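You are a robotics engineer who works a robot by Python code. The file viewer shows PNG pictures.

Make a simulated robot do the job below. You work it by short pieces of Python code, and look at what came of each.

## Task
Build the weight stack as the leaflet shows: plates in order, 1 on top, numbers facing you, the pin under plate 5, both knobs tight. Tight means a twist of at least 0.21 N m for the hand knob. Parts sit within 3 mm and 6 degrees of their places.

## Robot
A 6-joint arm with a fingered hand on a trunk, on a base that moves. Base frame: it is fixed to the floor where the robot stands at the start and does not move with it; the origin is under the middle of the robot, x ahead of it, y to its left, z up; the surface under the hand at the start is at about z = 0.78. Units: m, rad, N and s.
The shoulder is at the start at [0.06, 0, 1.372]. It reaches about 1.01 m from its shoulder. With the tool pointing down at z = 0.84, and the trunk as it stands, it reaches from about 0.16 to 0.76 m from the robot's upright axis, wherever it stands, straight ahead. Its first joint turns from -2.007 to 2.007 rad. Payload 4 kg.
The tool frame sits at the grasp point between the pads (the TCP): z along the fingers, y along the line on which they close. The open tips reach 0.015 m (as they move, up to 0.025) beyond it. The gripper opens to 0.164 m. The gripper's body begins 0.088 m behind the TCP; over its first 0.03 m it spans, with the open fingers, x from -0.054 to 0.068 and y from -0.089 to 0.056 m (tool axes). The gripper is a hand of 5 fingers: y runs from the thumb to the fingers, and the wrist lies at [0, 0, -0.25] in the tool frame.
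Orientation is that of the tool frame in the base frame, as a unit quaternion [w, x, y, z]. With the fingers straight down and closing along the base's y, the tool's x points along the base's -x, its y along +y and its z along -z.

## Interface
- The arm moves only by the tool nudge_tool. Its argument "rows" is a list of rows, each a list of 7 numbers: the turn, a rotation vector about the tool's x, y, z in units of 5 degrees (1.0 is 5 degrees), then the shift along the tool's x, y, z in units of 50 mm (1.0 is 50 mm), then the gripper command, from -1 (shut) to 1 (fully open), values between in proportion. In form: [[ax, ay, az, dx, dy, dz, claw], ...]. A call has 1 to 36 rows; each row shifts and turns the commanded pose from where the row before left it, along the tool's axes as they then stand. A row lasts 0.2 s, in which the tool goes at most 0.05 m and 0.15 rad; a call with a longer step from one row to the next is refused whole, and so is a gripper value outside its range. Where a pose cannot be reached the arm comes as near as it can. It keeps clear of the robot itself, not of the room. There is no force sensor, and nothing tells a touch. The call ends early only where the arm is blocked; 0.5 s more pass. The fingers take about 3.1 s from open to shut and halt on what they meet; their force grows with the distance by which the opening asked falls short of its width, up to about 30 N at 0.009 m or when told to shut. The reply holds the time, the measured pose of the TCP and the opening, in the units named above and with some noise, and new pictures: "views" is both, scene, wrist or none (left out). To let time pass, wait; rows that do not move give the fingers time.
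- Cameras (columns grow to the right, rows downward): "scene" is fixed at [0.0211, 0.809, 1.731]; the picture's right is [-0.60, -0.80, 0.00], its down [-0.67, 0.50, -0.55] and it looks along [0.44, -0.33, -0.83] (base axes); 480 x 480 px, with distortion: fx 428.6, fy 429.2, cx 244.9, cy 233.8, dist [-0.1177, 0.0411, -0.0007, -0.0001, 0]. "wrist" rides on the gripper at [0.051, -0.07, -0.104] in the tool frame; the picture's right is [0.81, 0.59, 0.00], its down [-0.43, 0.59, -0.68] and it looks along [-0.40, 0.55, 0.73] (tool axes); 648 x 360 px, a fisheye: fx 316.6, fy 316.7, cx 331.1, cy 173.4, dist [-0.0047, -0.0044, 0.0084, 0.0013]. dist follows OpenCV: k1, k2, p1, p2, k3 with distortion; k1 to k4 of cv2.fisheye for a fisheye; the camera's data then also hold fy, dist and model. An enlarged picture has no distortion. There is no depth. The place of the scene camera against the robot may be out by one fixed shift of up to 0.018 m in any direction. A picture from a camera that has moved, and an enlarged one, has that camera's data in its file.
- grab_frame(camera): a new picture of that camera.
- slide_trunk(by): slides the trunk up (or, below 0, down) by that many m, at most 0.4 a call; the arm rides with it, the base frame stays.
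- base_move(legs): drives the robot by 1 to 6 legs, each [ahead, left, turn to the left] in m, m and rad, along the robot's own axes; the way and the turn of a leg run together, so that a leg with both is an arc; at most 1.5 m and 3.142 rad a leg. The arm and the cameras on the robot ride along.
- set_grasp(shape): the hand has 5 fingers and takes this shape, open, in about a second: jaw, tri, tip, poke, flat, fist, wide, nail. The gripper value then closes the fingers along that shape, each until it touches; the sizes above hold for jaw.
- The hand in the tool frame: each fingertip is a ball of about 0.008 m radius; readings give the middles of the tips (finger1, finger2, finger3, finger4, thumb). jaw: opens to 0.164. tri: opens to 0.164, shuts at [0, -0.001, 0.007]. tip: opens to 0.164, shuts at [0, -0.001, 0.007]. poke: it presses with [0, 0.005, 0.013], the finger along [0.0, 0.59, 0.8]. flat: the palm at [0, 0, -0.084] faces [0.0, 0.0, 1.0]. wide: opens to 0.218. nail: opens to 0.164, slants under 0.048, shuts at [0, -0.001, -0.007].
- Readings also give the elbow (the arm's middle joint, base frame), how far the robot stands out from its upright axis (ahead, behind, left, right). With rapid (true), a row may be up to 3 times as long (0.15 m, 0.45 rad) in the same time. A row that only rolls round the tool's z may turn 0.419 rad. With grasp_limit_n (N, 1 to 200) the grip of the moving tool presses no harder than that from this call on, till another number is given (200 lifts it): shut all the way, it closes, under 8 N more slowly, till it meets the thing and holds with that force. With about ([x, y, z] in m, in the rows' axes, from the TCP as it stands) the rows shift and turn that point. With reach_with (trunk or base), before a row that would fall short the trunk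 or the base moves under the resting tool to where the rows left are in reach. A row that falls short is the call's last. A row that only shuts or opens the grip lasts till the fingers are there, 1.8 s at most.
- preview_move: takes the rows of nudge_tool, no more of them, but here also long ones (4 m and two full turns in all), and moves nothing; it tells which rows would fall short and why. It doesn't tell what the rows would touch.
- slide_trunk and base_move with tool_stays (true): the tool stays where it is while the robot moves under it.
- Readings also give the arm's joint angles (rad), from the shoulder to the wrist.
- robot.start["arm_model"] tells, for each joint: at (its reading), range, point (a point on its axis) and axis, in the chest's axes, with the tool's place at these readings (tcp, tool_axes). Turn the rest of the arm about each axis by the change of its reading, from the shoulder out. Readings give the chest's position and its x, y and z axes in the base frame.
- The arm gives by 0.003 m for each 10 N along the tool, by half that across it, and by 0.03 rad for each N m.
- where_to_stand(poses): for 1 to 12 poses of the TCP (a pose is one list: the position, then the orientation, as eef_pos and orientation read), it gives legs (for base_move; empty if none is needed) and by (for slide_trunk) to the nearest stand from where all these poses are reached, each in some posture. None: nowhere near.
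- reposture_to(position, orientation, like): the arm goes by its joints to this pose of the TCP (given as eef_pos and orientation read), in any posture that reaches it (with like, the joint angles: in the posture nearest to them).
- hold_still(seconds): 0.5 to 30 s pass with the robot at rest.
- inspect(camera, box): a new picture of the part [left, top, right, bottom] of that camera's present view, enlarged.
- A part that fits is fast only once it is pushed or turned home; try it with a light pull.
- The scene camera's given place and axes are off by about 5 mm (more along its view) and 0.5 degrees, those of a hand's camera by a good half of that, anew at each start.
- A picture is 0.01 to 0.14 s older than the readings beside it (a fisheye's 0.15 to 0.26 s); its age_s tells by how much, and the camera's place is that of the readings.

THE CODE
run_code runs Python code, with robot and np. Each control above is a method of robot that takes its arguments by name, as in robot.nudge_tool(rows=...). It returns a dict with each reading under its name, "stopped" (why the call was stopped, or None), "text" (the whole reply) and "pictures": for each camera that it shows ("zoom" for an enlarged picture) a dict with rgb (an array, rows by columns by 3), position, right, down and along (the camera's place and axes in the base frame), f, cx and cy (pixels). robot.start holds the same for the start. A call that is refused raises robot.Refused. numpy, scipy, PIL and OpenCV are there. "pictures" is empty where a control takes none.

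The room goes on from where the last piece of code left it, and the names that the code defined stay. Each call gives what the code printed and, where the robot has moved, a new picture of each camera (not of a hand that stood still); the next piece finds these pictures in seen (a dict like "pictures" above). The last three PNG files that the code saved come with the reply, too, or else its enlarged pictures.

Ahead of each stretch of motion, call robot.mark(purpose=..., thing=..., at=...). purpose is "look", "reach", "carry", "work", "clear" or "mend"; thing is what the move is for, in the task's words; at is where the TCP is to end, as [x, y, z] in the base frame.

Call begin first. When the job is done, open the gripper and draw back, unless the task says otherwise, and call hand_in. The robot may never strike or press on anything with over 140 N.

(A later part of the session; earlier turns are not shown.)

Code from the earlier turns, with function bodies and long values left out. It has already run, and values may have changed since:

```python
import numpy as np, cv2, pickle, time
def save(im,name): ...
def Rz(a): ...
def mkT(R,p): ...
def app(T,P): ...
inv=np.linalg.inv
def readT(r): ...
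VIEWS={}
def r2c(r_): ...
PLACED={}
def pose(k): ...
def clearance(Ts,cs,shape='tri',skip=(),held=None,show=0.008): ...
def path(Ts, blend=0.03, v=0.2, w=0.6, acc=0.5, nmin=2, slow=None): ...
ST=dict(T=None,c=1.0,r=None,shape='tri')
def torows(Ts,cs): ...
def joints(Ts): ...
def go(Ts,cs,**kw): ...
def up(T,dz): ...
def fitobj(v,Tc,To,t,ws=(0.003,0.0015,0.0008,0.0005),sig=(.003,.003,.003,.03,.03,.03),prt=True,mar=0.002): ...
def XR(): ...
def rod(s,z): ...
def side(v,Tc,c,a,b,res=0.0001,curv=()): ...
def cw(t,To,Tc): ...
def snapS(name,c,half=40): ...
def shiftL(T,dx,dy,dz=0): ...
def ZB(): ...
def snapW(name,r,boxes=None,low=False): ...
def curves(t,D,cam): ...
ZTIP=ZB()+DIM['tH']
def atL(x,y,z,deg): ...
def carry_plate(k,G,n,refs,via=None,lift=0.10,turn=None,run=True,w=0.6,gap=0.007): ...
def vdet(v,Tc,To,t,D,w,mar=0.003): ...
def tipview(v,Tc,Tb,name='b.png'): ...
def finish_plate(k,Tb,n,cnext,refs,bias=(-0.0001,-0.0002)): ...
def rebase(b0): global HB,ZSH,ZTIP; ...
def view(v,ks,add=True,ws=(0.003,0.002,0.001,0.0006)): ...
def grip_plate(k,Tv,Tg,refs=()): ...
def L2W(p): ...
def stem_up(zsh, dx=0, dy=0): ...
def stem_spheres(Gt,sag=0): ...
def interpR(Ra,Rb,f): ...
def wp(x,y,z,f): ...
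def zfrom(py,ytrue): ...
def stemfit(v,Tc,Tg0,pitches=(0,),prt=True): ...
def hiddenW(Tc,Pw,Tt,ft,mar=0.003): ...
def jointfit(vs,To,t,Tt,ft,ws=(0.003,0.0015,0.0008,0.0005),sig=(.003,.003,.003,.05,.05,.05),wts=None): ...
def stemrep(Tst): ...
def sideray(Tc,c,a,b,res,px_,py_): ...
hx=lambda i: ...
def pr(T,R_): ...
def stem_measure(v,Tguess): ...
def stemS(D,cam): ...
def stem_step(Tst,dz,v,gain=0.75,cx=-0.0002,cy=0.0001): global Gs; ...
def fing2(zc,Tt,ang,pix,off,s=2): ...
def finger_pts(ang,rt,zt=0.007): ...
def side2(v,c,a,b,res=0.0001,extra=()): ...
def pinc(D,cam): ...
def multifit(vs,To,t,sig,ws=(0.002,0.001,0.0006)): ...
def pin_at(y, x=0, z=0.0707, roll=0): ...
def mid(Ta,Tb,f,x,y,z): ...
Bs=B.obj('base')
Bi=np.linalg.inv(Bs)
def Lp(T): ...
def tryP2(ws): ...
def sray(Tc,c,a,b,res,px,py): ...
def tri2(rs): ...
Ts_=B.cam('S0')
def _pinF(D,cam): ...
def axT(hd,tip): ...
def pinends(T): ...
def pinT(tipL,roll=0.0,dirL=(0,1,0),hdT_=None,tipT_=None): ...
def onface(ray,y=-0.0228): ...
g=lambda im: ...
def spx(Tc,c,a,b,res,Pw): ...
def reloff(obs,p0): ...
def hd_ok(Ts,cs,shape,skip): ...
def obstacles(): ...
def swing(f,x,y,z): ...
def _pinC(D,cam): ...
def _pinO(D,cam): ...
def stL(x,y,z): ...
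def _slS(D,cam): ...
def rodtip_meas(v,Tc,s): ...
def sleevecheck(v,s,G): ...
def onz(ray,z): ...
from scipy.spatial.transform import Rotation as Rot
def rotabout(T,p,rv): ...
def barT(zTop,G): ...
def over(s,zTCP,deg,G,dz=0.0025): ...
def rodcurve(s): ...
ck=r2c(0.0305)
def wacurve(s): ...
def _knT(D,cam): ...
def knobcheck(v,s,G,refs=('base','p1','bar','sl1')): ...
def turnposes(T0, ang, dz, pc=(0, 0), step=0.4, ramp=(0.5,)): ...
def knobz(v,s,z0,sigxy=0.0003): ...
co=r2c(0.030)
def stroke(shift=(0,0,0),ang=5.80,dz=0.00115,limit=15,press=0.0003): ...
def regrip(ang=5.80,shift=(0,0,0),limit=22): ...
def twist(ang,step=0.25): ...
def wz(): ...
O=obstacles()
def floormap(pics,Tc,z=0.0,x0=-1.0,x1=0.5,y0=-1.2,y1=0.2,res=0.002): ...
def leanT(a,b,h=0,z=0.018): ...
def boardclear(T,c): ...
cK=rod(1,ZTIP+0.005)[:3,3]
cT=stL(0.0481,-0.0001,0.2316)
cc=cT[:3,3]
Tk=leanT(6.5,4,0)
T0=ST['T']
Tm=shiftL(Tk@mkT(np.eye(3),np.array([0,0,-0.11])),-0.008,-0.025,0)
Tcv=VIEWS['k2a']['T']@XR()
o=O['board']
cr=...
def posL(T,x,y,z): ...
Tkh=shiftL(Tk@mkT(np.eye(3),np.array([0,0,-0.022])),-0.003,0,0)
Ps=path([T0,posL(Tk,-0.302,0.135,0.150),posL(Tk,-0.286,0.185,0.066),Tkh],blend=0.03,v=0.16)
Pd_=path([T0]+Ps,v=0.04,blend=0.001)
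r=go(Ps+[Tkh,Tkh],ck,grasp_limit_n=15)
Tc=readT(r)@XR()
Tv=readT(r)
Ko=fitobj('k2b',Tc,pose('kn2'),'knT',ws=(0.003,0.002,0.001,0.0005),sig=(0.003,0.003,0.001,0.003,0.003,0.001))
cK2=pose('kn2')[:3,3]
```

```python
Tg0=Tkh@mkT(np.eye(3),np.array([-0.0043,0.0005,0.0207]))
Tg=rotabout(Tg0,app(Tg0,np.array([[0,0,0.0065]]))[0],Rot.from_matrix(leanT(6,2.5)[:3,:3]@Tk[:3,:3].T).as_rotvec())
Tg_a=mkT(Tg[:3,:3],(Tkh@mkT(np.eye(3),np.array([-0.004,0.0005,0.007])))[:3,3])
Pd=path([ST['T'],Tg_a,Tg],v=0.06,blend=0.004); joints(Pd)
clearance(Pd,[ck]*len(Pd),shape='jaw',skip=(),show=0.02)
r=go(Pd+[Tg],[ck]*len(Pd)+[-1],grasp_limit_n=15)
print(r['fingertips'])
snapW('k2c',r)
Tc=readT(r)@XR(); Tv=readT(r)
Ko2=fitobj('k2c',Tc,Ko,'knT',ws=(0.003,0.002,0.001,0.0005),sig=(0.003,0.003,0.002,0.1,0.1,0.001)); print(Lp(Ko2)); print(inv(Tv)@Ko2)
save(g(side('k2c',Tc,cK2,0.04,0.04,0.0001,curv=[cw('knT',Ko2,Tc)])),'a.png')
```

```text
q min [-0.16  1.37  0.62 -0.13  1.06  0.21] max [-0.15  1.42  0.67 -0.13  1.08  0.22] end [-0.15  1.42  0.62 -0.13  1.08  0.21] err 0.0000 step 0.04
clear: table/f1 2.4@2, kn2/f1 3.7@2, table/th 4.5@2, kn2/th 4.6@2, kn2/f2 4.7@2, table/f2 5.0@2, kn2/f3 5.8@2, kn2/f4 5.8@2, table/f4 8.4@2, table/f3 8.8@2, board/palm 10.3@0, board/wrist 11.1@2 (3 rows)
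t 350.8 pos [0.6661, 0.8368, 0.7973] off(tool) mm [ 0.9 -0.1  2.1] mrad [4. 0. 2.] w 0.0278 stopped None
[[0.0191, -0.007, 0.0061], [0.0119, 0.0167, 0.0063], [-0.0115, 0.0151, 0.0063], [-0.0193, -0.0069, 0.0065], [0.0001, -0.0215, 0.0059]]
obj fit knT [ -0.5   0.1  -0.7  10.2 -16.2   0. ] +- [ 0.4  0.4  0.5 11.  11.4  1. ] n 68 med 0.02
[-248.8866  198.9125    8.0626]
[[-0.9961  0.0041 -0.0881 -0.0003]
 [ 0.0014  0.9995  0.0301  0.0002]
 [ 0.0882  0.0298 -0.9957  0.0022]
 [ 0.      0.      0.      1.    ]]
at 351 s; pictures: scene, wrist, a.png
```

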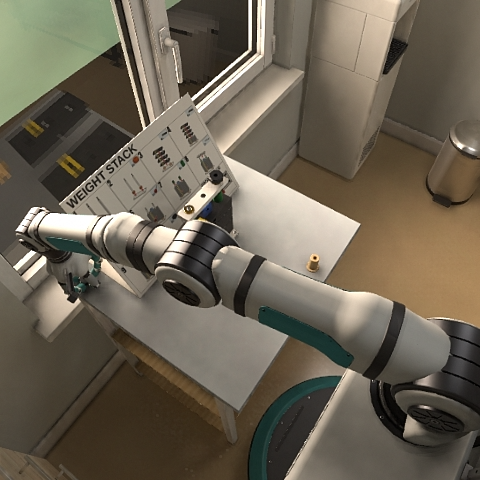

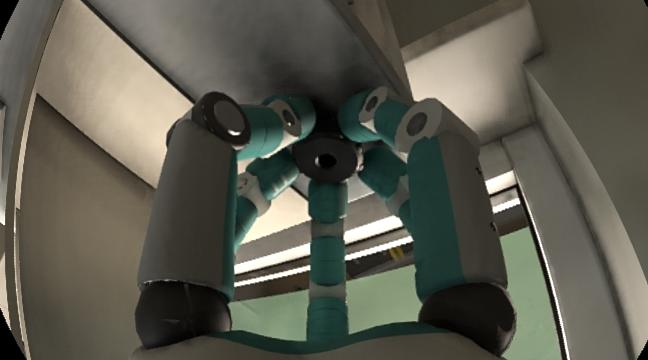

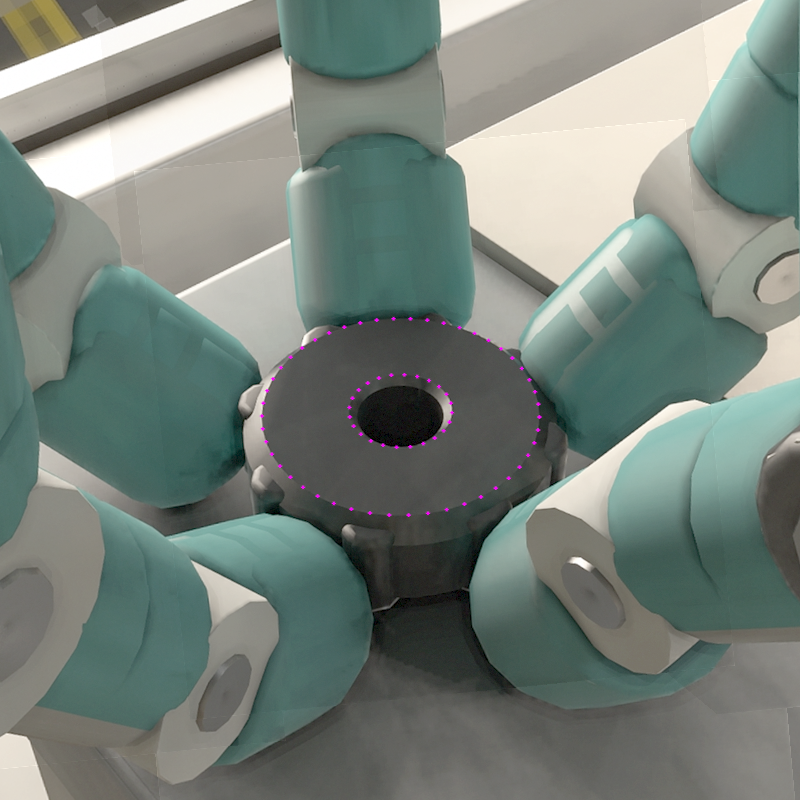

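```python
PLACED['kn2']=stL(-0.048,0,0.2313)
robot.mark(purpose='carry',thing='hand knob',at=[float(x) for x in atL(-0.048,0,ZTIP+0.015,0)[:3,3]])
T0=ST['T']
T1=shiftL(T0,-0.005,-0.002,0.016); T2=posL(Tk,-0.288,0.176,0.060)
Pl=path([T0,T1,T2],v=0.09,blend=0.01)
clearance(Pl,[r2c(0.022)]*len(Pl),shape='jaw',skip=('kn2',),show=0.025)
r=go(Pl+[T2],-1)
print(r['fingertips'])
snapW('k2d',r)
Tc=readT(r)@XR(); Tv=readT(r)
Gk2=inv(VIEWS['k2c']['T'])@Ko2
Kh=fitobj('k2d',Tc,Tv@Gk2,'knT',ws=(0.002,0.001,0.0005),sig=(0.002,0.002,0.002,0.1,0.1,0.001)); Gk2=inv(Tv)@Kh; print(Gk2)
save(g(side('k2d',Tc,Kh[:3,3],0.04,0.04,0.0001,curv=[cw('knT',Kh,Tc)])),'a.png')
snapS('Sk1o',cK,30); print(knobz('Sk1o',1,0.2316))
save(g(side('Sk1o',Ts_,cc,0.021,0.018,0.00005,curv=[cw('knT',cT,Ts_)])),'b.png')
```

```text
clear: board/palm 11.8@0, table/f1 12.5@0, board/wrist 13.9@0, table/th 14.1@0, table/f2 14.4@0, table/f4 16.9@0, table/f3 17.2@0, board/f4 21.5@2 (5 rows)
t 352.2 pos [0.6328, 0.8677, 0.8462] off(tool) mm [1.5 1.1 0.8] mrad [ 8. -2.  4.] w 0.0278 stopped None
[[0.0199, -0.0063, 0.0062], [0.0118, 0.0176, 0.0069], [-0.0115, 0.0151, 0.0063], [-0.0195, -0.0066, 0.0064], [-0.0002, -0.0205, 0.0063]]
obj fit knT [ -0.4   0.1   0.8   0.4 -13.4  -0. ] +- [ 0.4  0.4  0.6 11.5 11.5  1. ] n 67 med 0.03
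[[-0.9972  0.004  -0.0747  0.0001]
 [ 0.0018  0.9996  0.0297  0.0003]
 [ 0.0748  0.0295 -0.9968  0.0014]
 [ 0.      0.      0.      1.    ]]
obj fit knT [ 0.1 -0.1  0.3  0.  -0.6  0. ] +- [0.2 0.2 0.3 4.6 4.5 1. ] n 67 med 0.07
[ 48.1336  -0.1353 231.8752]
at 352 s; pictures: scene, wrist, a.png, b.png
```

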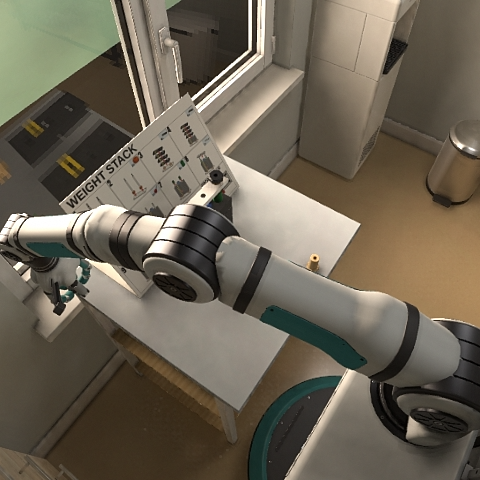

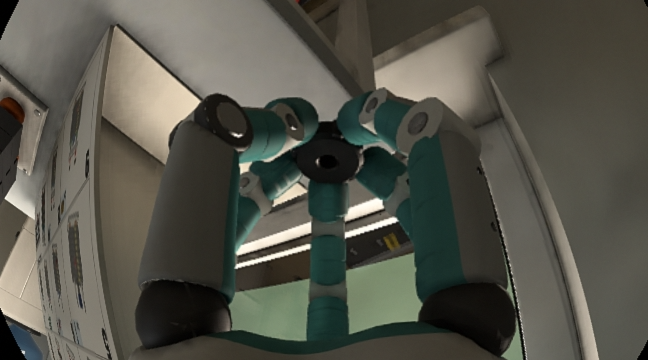

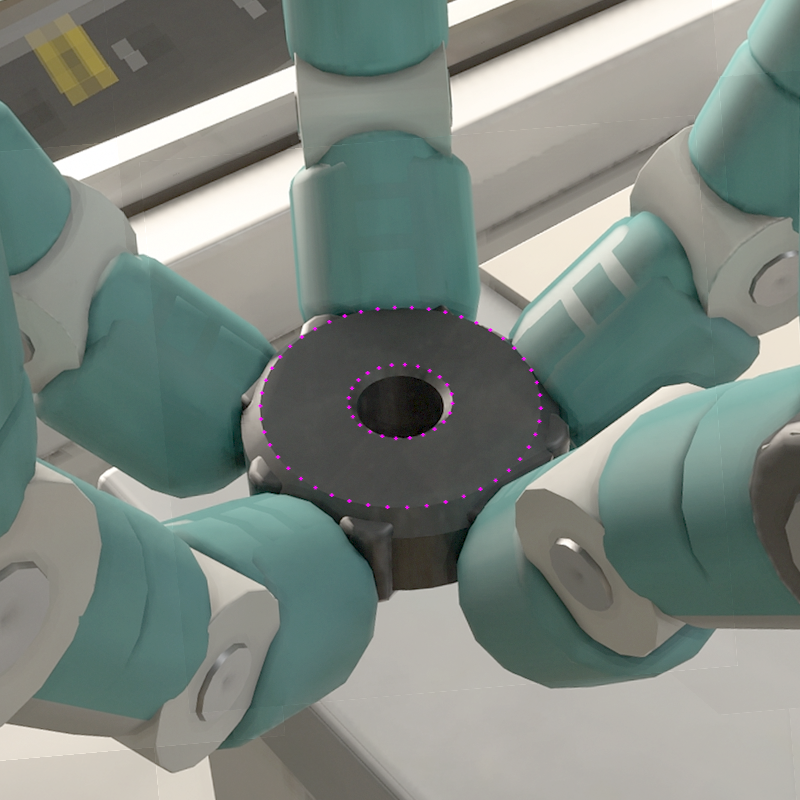

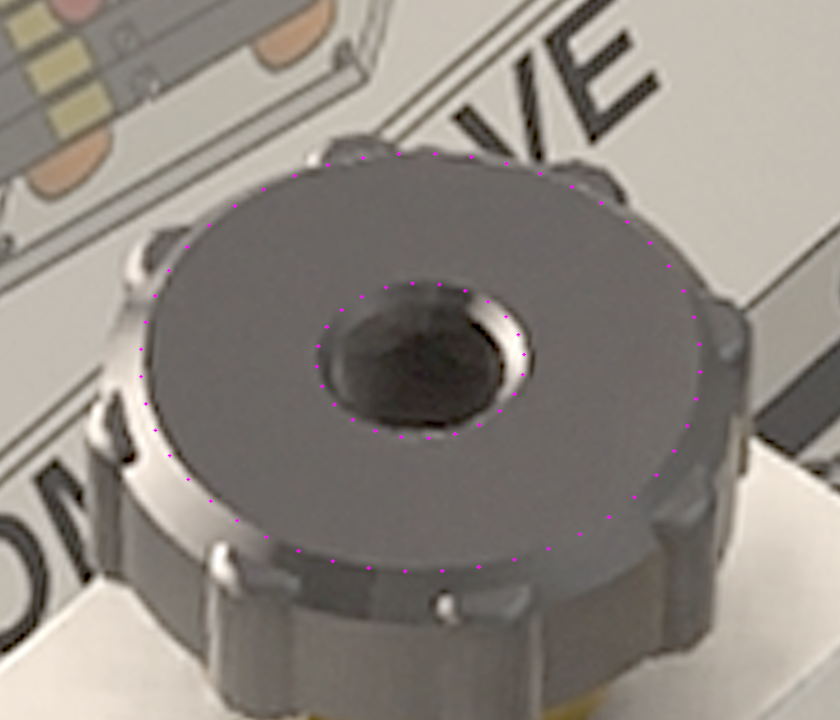

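```python
def knobover(s,zbot,deg,G):
    # tool pose that puts the knob upright on the rod's axis with its hub bottom at zbot (stack frame)
    T=atL(0.048*s,0,ZB()+zbot+0.017,deg); ax=(T@G)[:3,2]
    T=rotabout(T,T[:3,3],np.cross(ax,[0,0,1.])); K=T@G
    T[:3,3]+=stL(0.048*s,0,zbot+0.017)[:3,3]-K[:3,3]; return T
H0=152
Tov=knobover(-1,0.2262,H0,Gk2); print(Bi@Tov@Gk2)
T0=ST['T']
W=[T0,posL(Tk,-0.303,0.130,0.150),atL(-0.270,0.035,ZB()+0.245,35),shiftL(knobover(-1,0.245,H0-25,Gk2),-0.05,0,0),shiftL(Tov,-0.003,0,0.014),Tov]
Pc=path(W,blend=0.03,v=0.18,w=0.7)
print(joints(Pc)[-1]); print([Lp(T).round(0) for T in Pc])
Pd_=path([T0]+Pc,v=0.05,w=0.2,blend=0.001)
clearance(Pd_,[r2c(0.022)]*len(Pd_),shape='jaw',skip=('kn2',),show=0.025)
```

```text
[[-0.8843 -0.4669 -0.0001 -0.048 ]
 [ 0.4669 -0.8843  0.      0.    ]
 [-0.0001 -0.      1.      0.2432]
 [ 0.      0.      0.      1.    ]]
q min [-0.25  0.41  0.94 -0.15  0.94 -2.96] max [0.25 1.18 1.75 0.1  1.   0.33] end [ 0.25  0.48  1.7   0.1   0.98 -2.96] err 0.0000 step 0.18
[ 0.248   0.4774  1.6964  0.0954  0.9794 -2.9564]
[array([-290.,  171.,   70.]), array([-294.,  157.,   98.]), array([-300.,  141.,  129.]), array([-300.,  123.,  157.]), array([-293.,  102.,  178.]), array([-286.,   80.,  200.]), array([-278.,   59.,  221.]), array([-271.,   39.,  241.]), array([-257.,   32.,  246.]), array([-242.,   29.,  248.]), array([-227.,   26.,  250.]), array([-212.,   23.,  251.]), array([-197.,   20.,  253.]), array([-182.,   17.,  254.]), array([-167.,   14.,  256.]), array([-152.,   11.,  258.]), array([-138.,    8.,  259.]), array([-123.,    5.,  261.]), array([-108.,    2.,  262.]), array([-93.,   0., 263.]), array([-78.,   0., 261.]), array([-63.,   0., 260.]), array([-51.,   0., 254.]), array([-48.,   0., 245.])]
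clear: tipL/f1 15.5@77, tipL/f2 16.4@77, tipL/th 16.6@77, wa2/f1 16.9@77, tipL/f3 18.0@77, wa2/f2 18.1@77, wa2/th 18.1@77, tipL/f4 18.2@77, bar/f1 19.5@77, wa2/f3 20.0@77, wa2/f4 20.1@77, bar/th 20.9@77, bar/f2 21.3@77, bar/f4 22.6@77, bar/f3 22.8@77, board/f4 24.3@1 (78 rows)
at 352 s; pictures: none, as the robot has not moved
```

```python
H0=148
Tov=knobover(-1,0.2265,H0,Gk2)
W=[T0,posL(Tk,-0.303,0.130,0.150),atL(-0.270,0.035,ZB()+0.245,40),shiftL(knobover(-1,0.245,H0-22,Gk2),-0.05,0,0),shiftL(Tov,-0.003,0,0.014),Tov]
Pc=path(W,blend=0.03,v=0.18,w=0.72); joints(Pc)
r=go(Pc+[Tov,Tov],-1)
print(r['fingertips'],r['joint angles'])
Tc,Tv,Kh=knobcheck('k2e',-1,Gk2,refs=('base','p1','bar','sl2','wa2'))
```

```text
q min [-0.25  0.41  0.94 -0.15  0.94 -2.89] max [0.25 1.18 1.75 0.1  1.   0.33] end [ 0.25  0.47  1.7   0.1   0.97 -2.89] err 0.0000 step 0.18
t 358.0 pos [0.5447, 0.5823, 1.0321] off(tool) mm [-0.8 -0.6 -0.1] mrad [-3.  3.  3.] w 0.0282 stopped None
[[0.0198, -0.0077, 0.0063], [0.0137, 0.0156, 0.0065], [-0.0119, 0.0144, 0.0062], [-0.0195, -0.0066, 0.0064], [0.0004, -0.0218, 0.0058]] [0.251, 0.473, 0.0, 1.696, 0.094, 0.981, -2.885]
cam fit k2e [ 1.1 -0.7  4.1  2.8 -2.5 -3.2] n 100 med 0.20
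seen-cmd (tool) mm [-0.9 -0.4  3.6] mrad [3.9 0.7 3.8] | read-cmd [-0.8 -0.6 -0.1] [-3.  3.  3.]
obj fit knT [-0.2 -0.3  0.  -1.3  6.1 -0. ] +- [ 0.3  0.3  0.5 10.2 10.5  1. ] n 70 med 0.02
[[-0.0808  0.031  -0.9962]
 [ 0.0002  0.      0.0013]]
top [-48.481    0.9984 240.0044] hole bottom [[-48.335    1.0071 223.005 ]] top by reading [-47.9707   1.1148 243.7075]
at 358 s; pictures: scene, wrist, a.png
```

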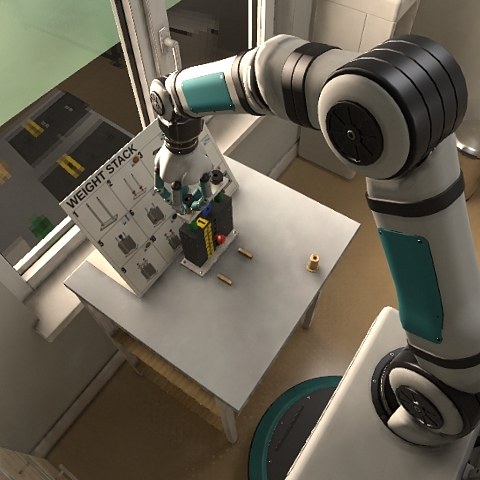

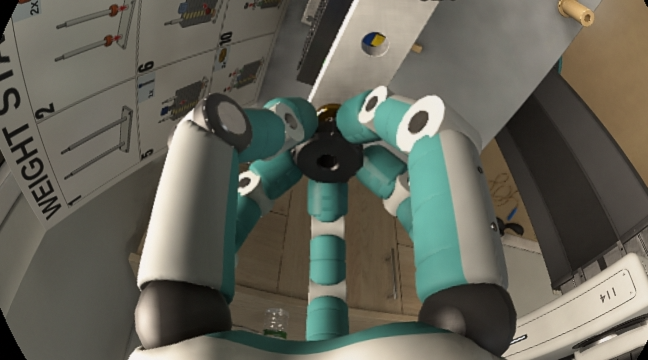

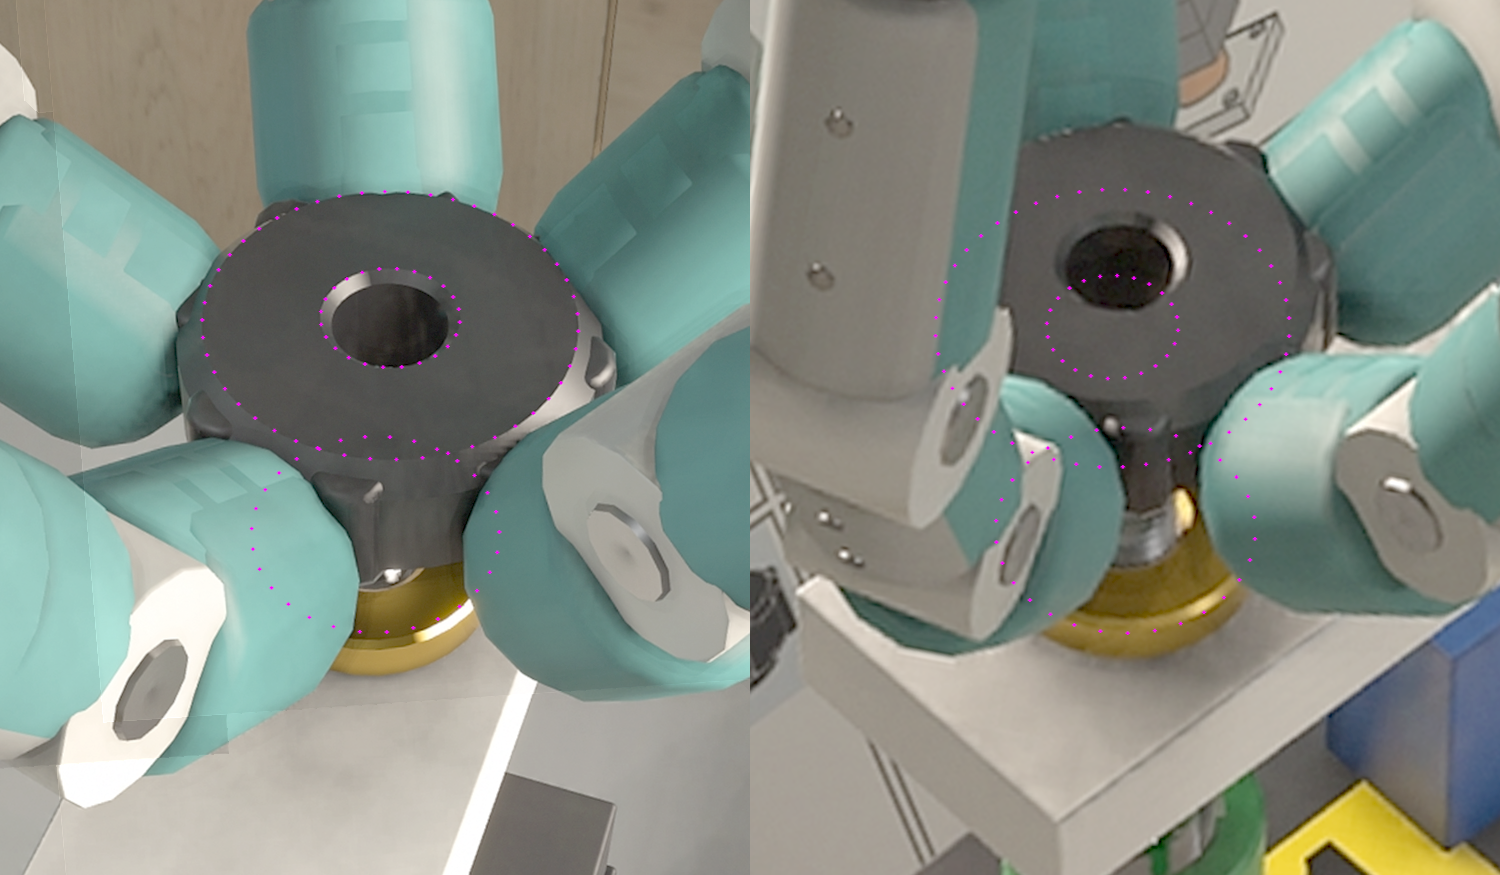

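```python
c=rod(-1,ZTIP+0.005)[:3,3]
qk,e1=tri2([sray(Tc,c,.03,.035,.00008,391,318),sray(Ts_,c,.03,.035,.00008,371,262)])
Ww=fitobj('k2e',Tc,stL(-0.048,0,0.2135),'washer',ws=(0.001,0.0006),sig=(0.001,0.001,0.001,0.003,0.003,0.001),mar=0.0)
print(app(Bi,qk[None])*1000,e1,Lp(Ww))
Tcr=readT(r)@XR()
qk2,e2=tri2([sray(Tcr,c,.03,.035,.00008,*spx(Tcr,c,.03,.035,.00008,(Tcr@inv(Tc)@Kh)[:3,3])),sray(Ts_,c,.03,.035,.00008,371,262)]); print(app(Bi,qk2[None])*1000,e2)
for z in (0.2437,0.2445,0.2455): print(onz(sray(Ts_,c,.03,.035,.00008,371,262),z))
Kr=Tcr@inv(Tc)@Kh
save(np.hstack([g(side('k2e',Tcr,c,0.03,0.035,0.00008,curv=[cw('knT',Kr,Tcr)]+wacurve(-1)+rodcurve(-1))),g(side('Sk2e',Ts_,c,0.03,0.035,0.00008,curv=[cw('knT',Kr,Ts_)]+wacurve(-1)))]),'a.png')
```

```text
obj fit washer [-0.1  0.5  0.1  0.1  0.1 -0. ] +- [0.5 0.2 0.7 3.  3.  1. ] n 17 med 0.16
[[-45.315    2.65   243.6559]] [np.float64(0.5062684823757424), np.float64(0.5062684823759686)] [-48.1472   0.4534 213.5944]
[[-46.4478   1.8413 245.4988]] [np.float64(0.20913419231389913), np.float64(0.20913419231382627)]
[-45.5362   3.1109 243.7   ]
[-45.9782   2.6355 244.5   ]
[-46.5306   2.0413 245.5   ]
at 358 s; pictures: a.png
```

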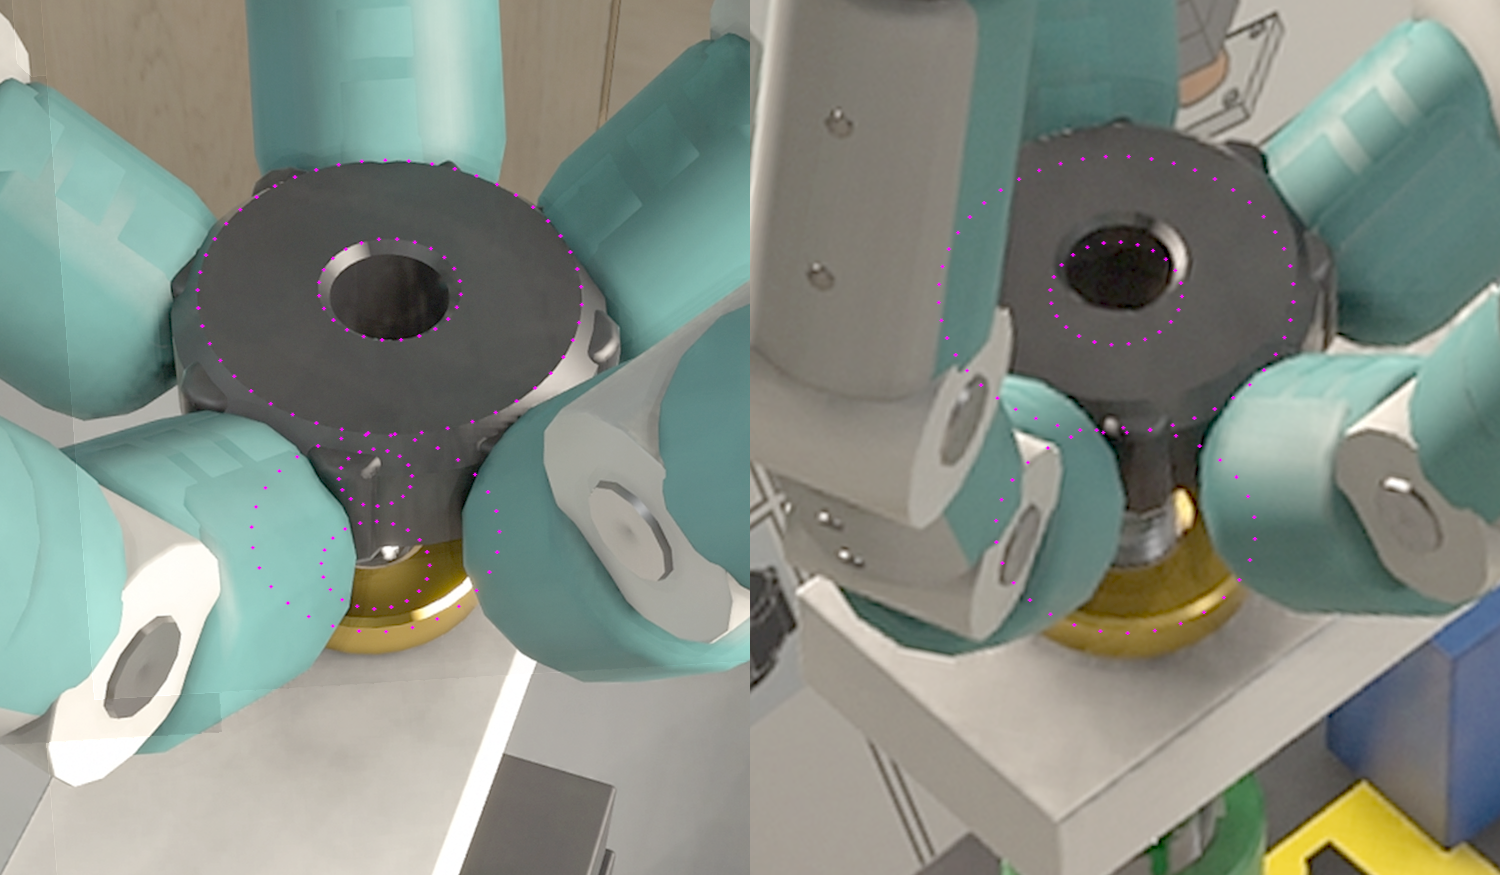

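```python
T1=shiftL(ST['T'],-0.0014,-0.0014,-0.0028)
Pd=[T1,up(T1,-0.0024),up(T1,-0.0048)]
r=go(Pd+[Pd[-1]]*2,-1)
print(r['fingertips'],r['joint angles'])
def kcheck(v,s,G,z0):
    r=ST['r']; snapW(v,r); Tv=readT(r); Tc=Tv@XR()
    Kh=fitobj(v,Tc,Tv@G,'knT',ws=(0.002,0.001,0.0005),sig=(0.002,0.002,0.002,0.05,0.05,0.001),prt=False)
    print('in hand',(inv(Tv)@Kh)[:3,2:].T,'top by reading',Lp(Kh),'axis',(Bi@Kh)[:3,2])
    c=rod(s,ZTIP+0.005)[:3,3]; snapS('S'+v,c,30)
    Ks=fitobj('S'+v,Ts_,stL(0.048*s,0,z0),'knT',ws=(0.002,0.001,0.0006,0.0004),sig=(0.0003,0.0003,0.002,0.005,0.005,0.001)); print('scene',Lp(Ks))
    save(np.hstack([g(side(v,Tc,c,0.03,0.035,0.00008,curv=[cw('knT',Kh,Tc)]+wacurve(s))),g(side('S'+v,Ts_,c,0.03,0.035,0.00008,curv=[cw('knT',Ks,Ts_)]+wacurve(s)))]),'a.png')
    return inv(Tv)@Kh
Gn=kcheck('k2f',-1,Gk2,0.2375)
```

```text
t 359.5 pos [0.5412, 0.5824, 1.0244] off(tool) mm [ 0.4  0.9 -0.1] mrad [-3.  3.  3.] w 0.0287 stopped None
[[0.0198, -0.0077, 0.0063], [0.0137, 0.0156, 0.0065], [-0.0119, 0.0144, 0.0062], [-0.0181, -0.0057, 0.0061], [0.0001, -0.0212, 0.0061]] [0.248, 0.48, 0.0, 1.709, 0.096, 0.963, -2.885]
in hand [[-0.0718  0.0342 -0.9968]
 [ 0.0007  0.0001  0.001 ]] top by reading [-48.8329  -2.4736 236.2803] axis [-0.001  -0.0013  1.    ]
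obj fit knT [ 0.1 -0.2 -0.4  0.3 -0.6  0. ] +- [0.2 0.2 0.4 4.6 4.7 1. ] n 61 med 0.10
scene [-47.8595  -0.1542 237.1051]
at 359 s; pictures: scene, wrist, a.png
```

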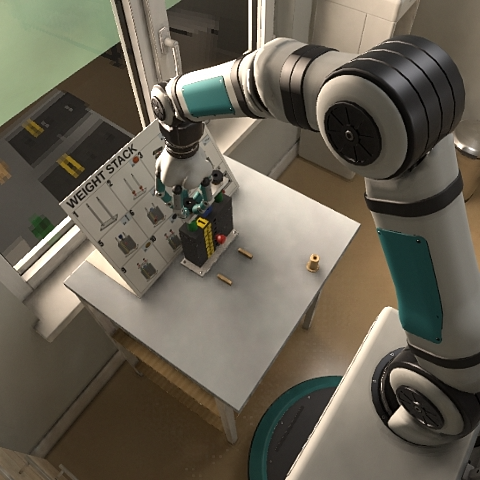

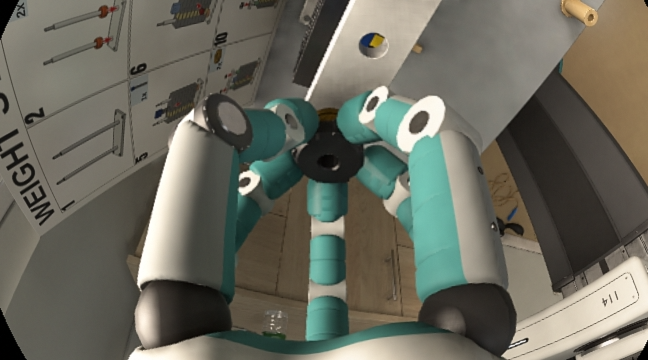

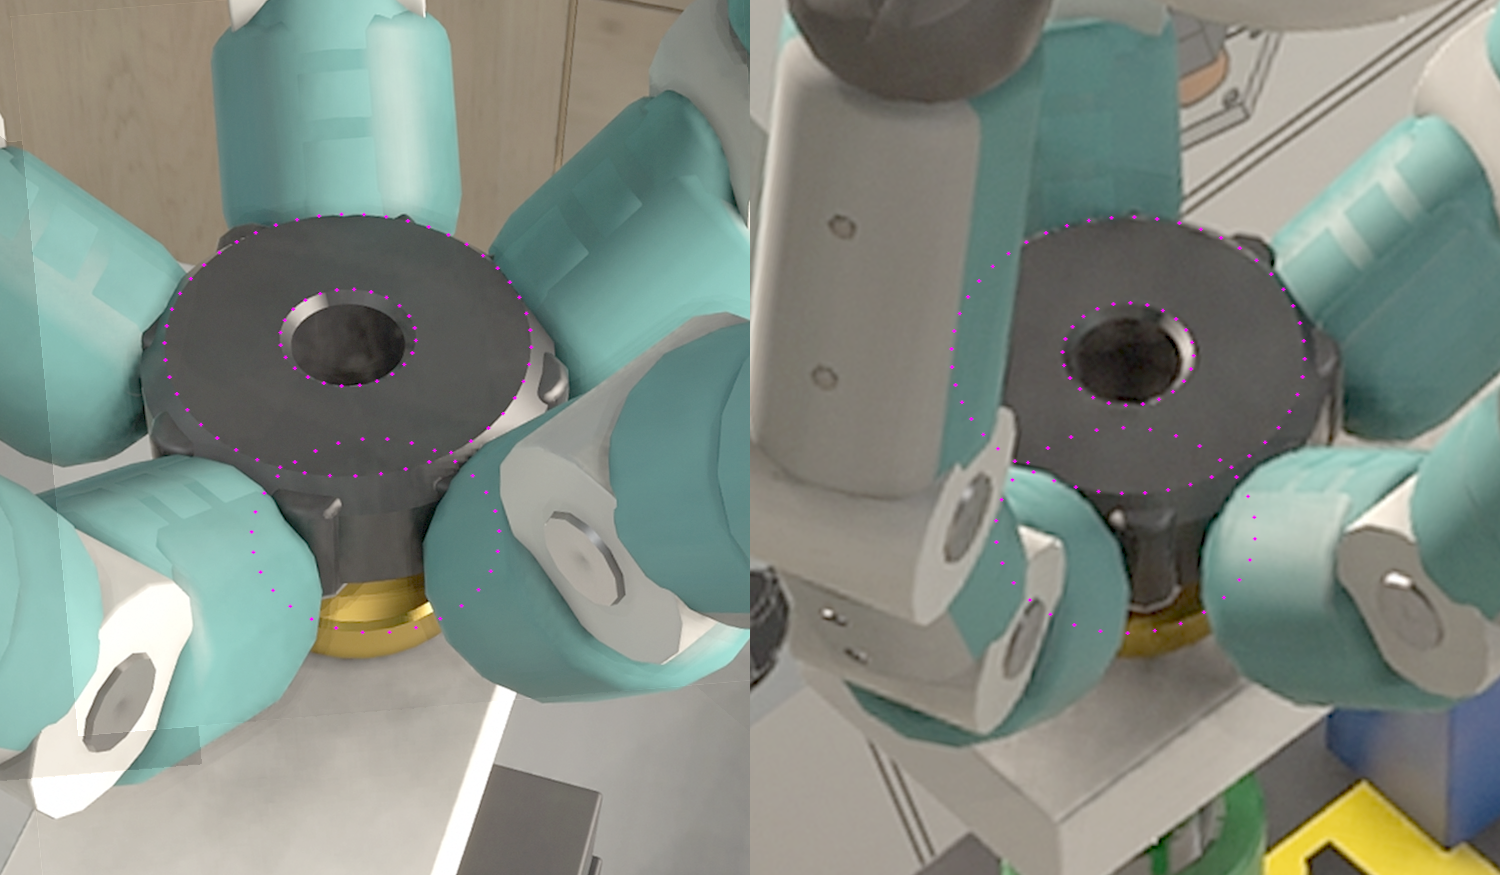

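```python
T0=up(ST['T'],-0.0013)
pc=(T0@Gn)[:3,3]
ang=5.72
w=np.array([0.4,0.8]+[1]*15+[0.8,0.4]); f=np.cumsum(w)/w.sum()
Pt=[up(rotabout(T0,pc,np.array([0,0,-ang*x])),-0.0012*x) for x in f]
Qj=joints([T0]+Pt); print(np.abs(np.diff(f)).max()*ang)
robot.mark(purpose='work',thing='hand knob',at=[float(x) for x in Pt[-1][:3,3]])
try:
    r=go([T0]+Pt+[Pt[-1]],-1)
except robot.Refused as e:
    print('refused',e)
    r=go([T0]+Pt+[Pt[-1]],-1,rapid=True)
print(r['fingertips'],r['joint angles'])
Gn=kcheck('k2g',-1,Gn,0.2360)
```

```text
q min [ 0.17  0.44  1.63 -0.1   0.84 -2.88] max [0.24 0.53 1.78 0.1  1.05 2.86] end [0.24 0.51 1.67 0.07 1.01 2.86] err 0.0000 step 0.36
0.3287356321839083
t 364.2 pos [0.5425, 0.5834, 1.0226] off(tool) mm [-0.6 -0.9 -0.8] mrad [-3. -3.  4.] w 0.0279 stopped None
[[0.0198, -0.0062, 0.0054], [0.0114, 0.0166, 0.0058], [-0.0119, 0.0144, 0.0062], [-0.0181, -0.0057, 0.0061], [0.0001, -0.0212, 0.0061]] [0.244, 0.51, 0.0, 1.669, 0.08, 1.016, 2.85]
in hand [[-0.0763  0.0343 -0.9965]
 [ 0.0006  0.0005  0.0005]] top by reading [-49.2609  -1.0045 235.0227] axis [ 0.0009 -0.0013  1.    ]
obj fit knT [ 0.1 -0.1  0.   0.3  0.   0. ] +- [0.2 0.2 0.4 4.9 4.8 1. ] n 32 med 0.09
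scene [-47.8649  -0.1218 236.0009]
at 364 s; pictures: scene, wrist, a.png
```

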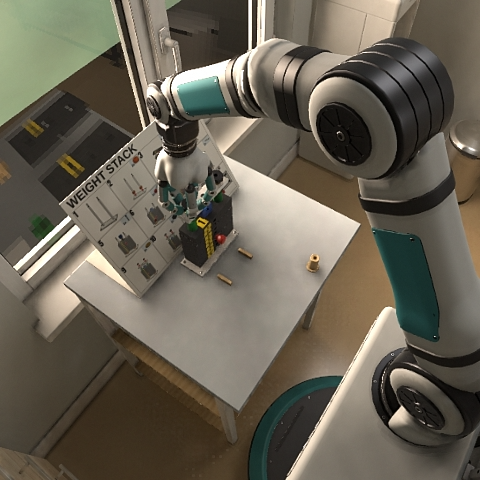

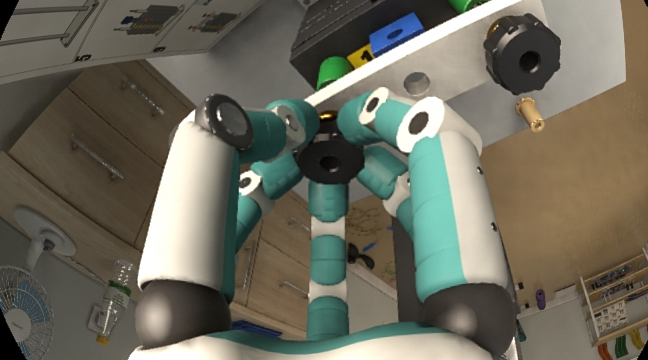

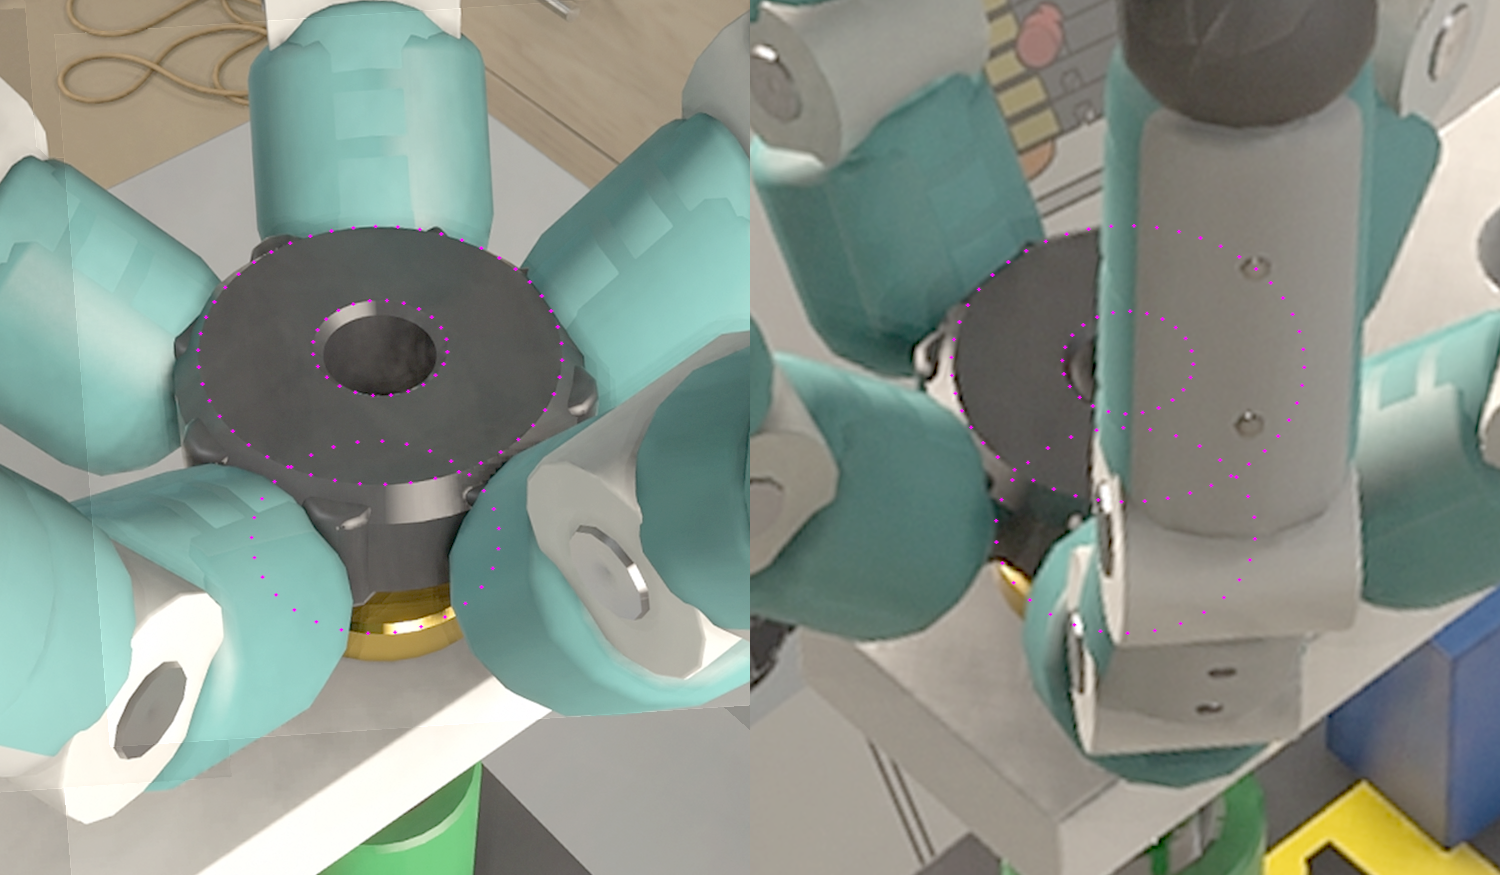

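```python
T0=ST['T']; yv=(Bi@T0)[:3,1]; hdg=np.degrees(np.arctan2(-yv[0],yv[1])); print(hdg)
Tup=atL(-0.0492,-0.0013,ZB()+0.2348,hdg)
ang=2.85+2.90
w=np.array([0.5]+[1]*14+[0.5]); f=np.cumsum(w)/w.sum()
Pb=[]
for x in f:
    a=min(1,2.2*x); Tm=mkT(interpR(T0,Tup,a) if interpR.__code__.co_argcount==3 and np.shape(interpR(T0,Tup,a))==(3,3) else interpR(T0,Tup,a)[:3,:3],T0[:3,3]*(1-a)+Tup[:3,3]*a)
    Pb.append(Tm@mkT(Rz(-ang*x),np.zeros(3)))
Qj=joints(Pb); print(Qj[-1])
Pf=turnposes(Pb[-1],5.80,0.00145,step=0.415); joints(Pf)
clearance(Pb,[co]*len(Pb),shape='jaw',skip=('kn2',),show=0.015)
```

```text
-179.66830760508327
Traceback (most recent call last):
  File "code190", line 7, in <module>
    a=min(1,2.2*x); Tm=mkT(interpR(T0,Tup,a) if interpR.__code__.co_argcount==3 and np.shape(interpR(T0,Tup,a))==(3,3) else interpR(T0,Tup,a)[:3,:3],T0[:3,3]*(1-a)+Tup[:3,3]*a)
                                                                                             ~~~~~~~^^^^^^^^^^
  File "code75", line 17, in interpR
    def interpR(Ra,Rb,f): return Ra@rv2R(f*R2rv(Ra.T@Rb))
                                           ~~~~^^^^^^^^^
ValueError: Expected `matrix` to have shape (3, 3) or (N, 3, 3), got (4, 4)
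at 364 s; pictures: none, as the robot has not moved
```

```python
Pb=[]
for x in f:
    a=min(1,2.2*x); Tm=mkT(interpR(T0[:3,:3],Tup[:3,:3],a),T0[:3,3]*(1-a)+Tup[:3,3]*a)
    Pb.append(Tm@mkT(Rz(-ang*x),np.zeros(3)))
Qj=joints(Pb); print(Qj[-1])
Pf=turnposes(Pb[-1],5.80,0.00145,step=0.415); joints(Pf)
clearance(Pb,[co]*len(Pb),shape='jaw',skip=('kn2',),show=0.015)
r=go([T0]+Pb+[Pb[-1]],[co]*(len(Pb)+1)+[-1],grasp_limit_n=15)
print(' gripped',np.round(np.hypot(*np.array(r['fingertips'])[:,:2].T)*1000,1),'j7',r['joint angles'][6])
r=go(Pf+[Pf[-1]],-1)
print(' turned ',np.round(np.hypot(*np.array(r['fingertips'])[:,:2].T)*1000,1),'j7',r['joint angles'][6])
Gn=kcheck('k2h',-1,mkT(np.diag([-1,1,-1.]),np.zeros(3)),0.2349)
```

```text
q min [ 0.21  0.48  1.67 -0.    0.95 -2.82] max [0.23 0.51 1.71 0.07 1.   2.67] end [ 0.21  0.48  1.71 -0.    0.95 -2.82] err 0.0000 step 0.38
[ 0.2061  0.4847  1.7098 -0.0026  0.9468 -2.8205]
q min [ 0.11  0.33  1.29  0.43 -1.41  2.04] max [0.69 0.71 2.26 2.86 0.74 3.  ] end [ 0.69  0.6   1.46  2.86 -1.41  3.  ] err 0.7588 step 1.41
clear: bar/f1 9.3@0, bar/f2 10.1@2, bar/f3 10.9@4, bar/th 11.5@11, bar/f4 11.5@8, wa2/f1 12.7@0, wa2/f2 13.6@3, wa2/th 14.5@14, wa2/f4 14.5@11, wa2/f3 14.5@7 (16 rows)
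t 370.1 pos [0.5412, 0.5833, 1.0211] off(tool) mm [-0.6  0.9  0.8] mrad [-6.  1. -2.] w 0.0268 stopped None
 gripped [21.7 22.  19.9 21.7 20. ] j7 -2.831
t 373.6 pos [0.5421, 0.5833, 1.0195] off(tool) mm [-0.7 -0.4  0.9] mrad [-2. -3. -0.] w 0.0249 stopped None
 turned  [21.  22.  20.3 20.3 18.9] j7 2.967
in hand [[-0.0367 -0.0033 -0.9993]
 [ 0.0017 -0.0011 -0.0042]] top by reading [-48.0743   0.1407 236.6533] axis [-0.0332  0.0072  0.9994]
obj fit knT [ 0.1 -0.1  0.3  0.3 -0.5 -0. ] +- [0.2 0.2 0.4 4.9 4.9 1. ] n 36 med 0.16
scene [-47.9237  -0.0666 235.1778]
at 374 s; pictures: scene, wrist, a.png
```

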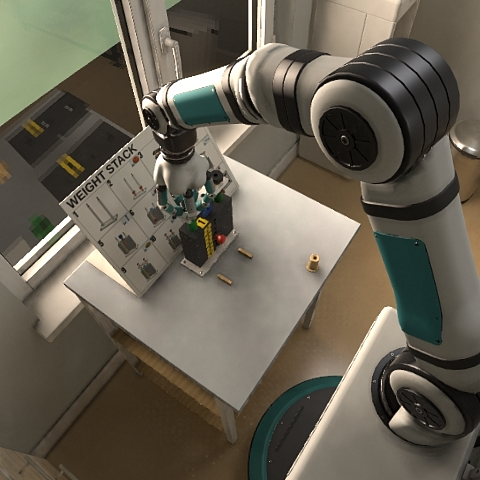

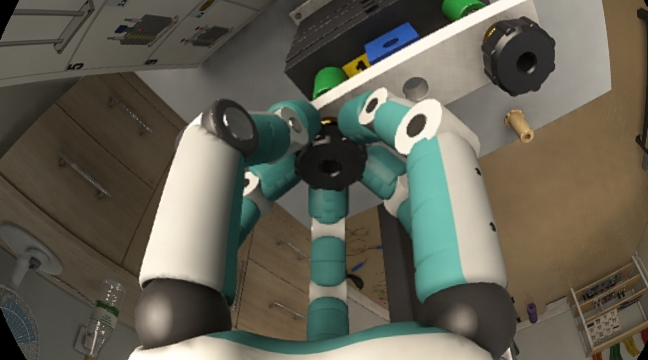

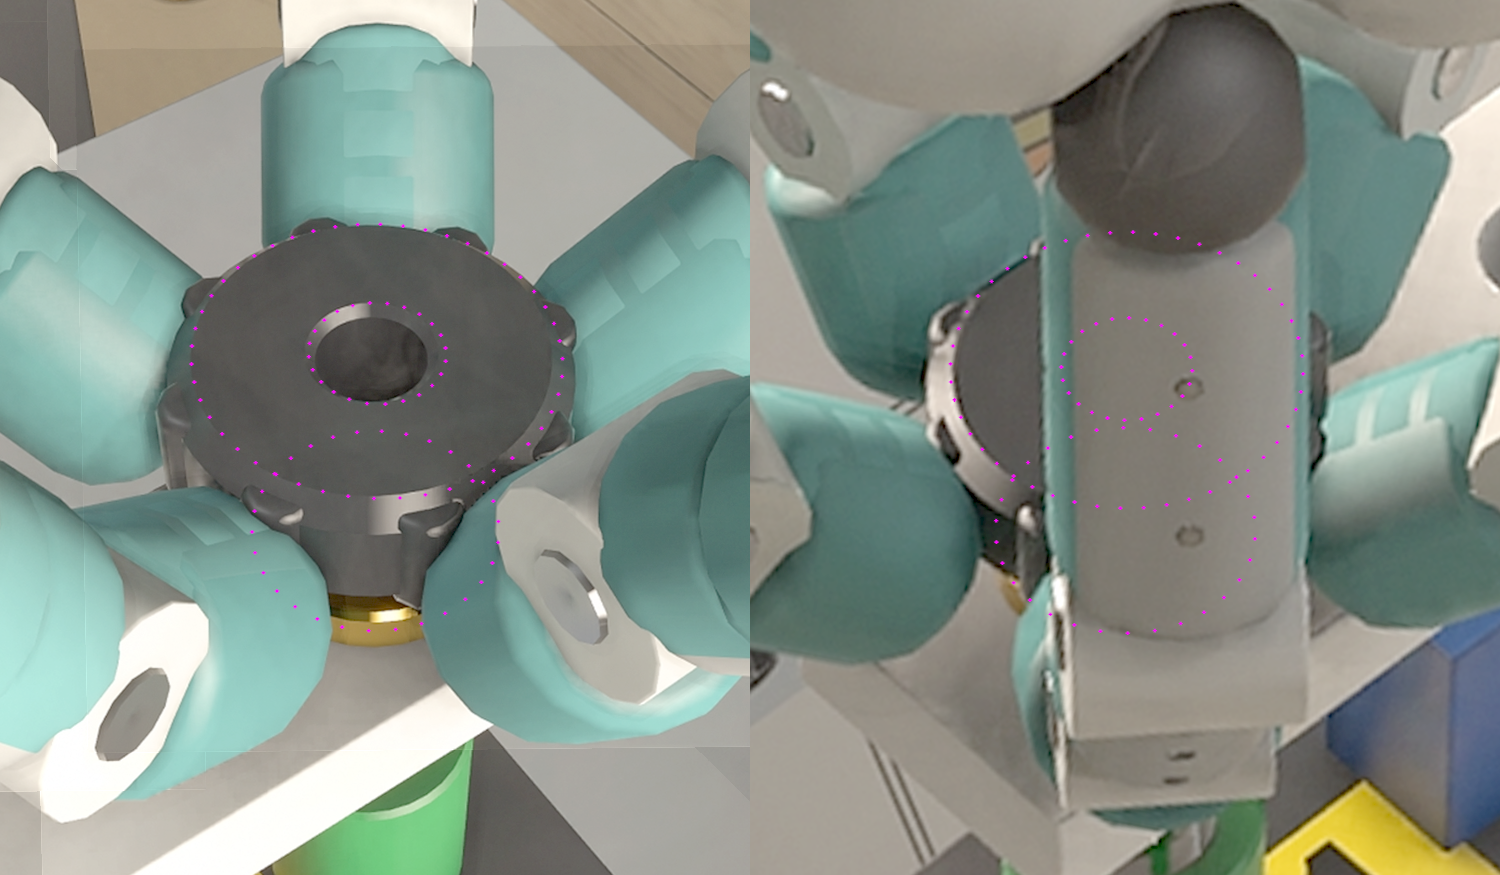

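```python
cL=rod(-1,ZTIP+0.005)[:3,3]
def kz(v,s,z0):
    snapS(v,rod(s,ZTIP+0.005)[:3,3],30)
    K=fitobj(v,Ts_,stL(0.048*s,0,z0),'knT',ws=(0.001,0.0006,0.0004),sig=(0.0003,0.0003,0.002,0.005,0.005,0.001)); print(v,Lp(K)); return Lp(K)[2]/1000
def fwd(ang,dz):
    Pf=turnposes(ST['T'],ang,dz,step=0.415); r=go(Pf+[Pf[-1]],-1)
    print(' turned ',np.round(np.hypot(*np.array(r['fingertips'])[:,:2].T)*1000,1),'j7',r['joint angles'][6]); return r
r=regrip(ang=5.87,shift=(0,0,-0.0012),limit=15); z2=kz('Sk2i',-1,0.2349)
r=fwd(5.80,0.0013)
r=regrip(ang=5.80,shift=(0,0,-0.0002),limit=15); z3=kz('Sk2j',-1,z2-0.00115)
assert z3>0.2332
r=fwd(5.80,0.0013)
r=regrip(ang=5.80,shift=(0,0,-0.0002),limit=22); z4=kz('Sk2k',-1,z3-0.00115)
w0=wz()
save(np.hstack([g(side(v,Ts_,cL,0.03,0.035,0.0001)) for v in ('Sk2i','Sk2j','Sk2k')]),'a.png')
```

```text
t 379.7 pos [0.5428, 0.5828, 1.0208] off(tool) mm [-0.4 -0.8  0.8] mrad [-6.  0.  5.] w 0.0289 stopped None
 gripped [23.5 23.6 22.7 20.5 23.4] j7 -2.894
obj fit knT [ 0.1 -0.1 -0.1  0.5 -0.7 -0. ] +- [0.2 0.2 0.4 4.7 4.6 1. ] n 61 med 0.09
Sk2i [-47.8668  -0.1314 234.7829]
t 383.3 pos [0.5409, 0.5829, 1.0205] off(tool) mm [-0.7  0.8 -0.2] mrad [-3. -5.  6.] w 0.0283 stopped None
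 turned  [20.8 20.9 20.6 18.4 20.5] j7 2.902
t 389.3 pos [0.5416, 0.5835, 1.0199] off(tool) mm [-0.9  0.5  0.6] mrad [-7. -1.  5.] w 0.0283 stopped None
 gripped [25.4 24.2 20.1 20.6 23.4] j7 -2.894
obj fit knT [ 0.1 -0.1 -0.1  0.4 -0.4  0. ] +- [0.2 0.2 0.4 4.7 4.6 1. ] n 61 med 0.07
Sk2j [-47.856   -0.1364 233.5718]
t 392.8 pos [0.5415, 0.5835, 1.0172] off(tool) mm [-1.1  0.1  2. ] mrad [-8. -4. -2.] w 0.0274 stopped None
 turned  [22.5 22.1 19.5 19.  20.3] j7 2.897
t 398.9 pos [0.5424, 0.5831, 1.0162] off(tool) mm [-0.6 -0.4  3.2] mrad [-6.  0. -1.] w 0.027 stopped None
 gripped [22.7 21.1 20.3 19.4 20.3] j7 -2.901
obj fit knT [ 0.1 -0.1  0.   0.8 -0.6  0. ] +- [0.2 0.2 0.4 4.6 4.7 1. ] n 61 med 0.06
Sk2k [-47.8595  -0.1391 232.4412]
at 399 s; pictures: scene, wrist, a.png
```

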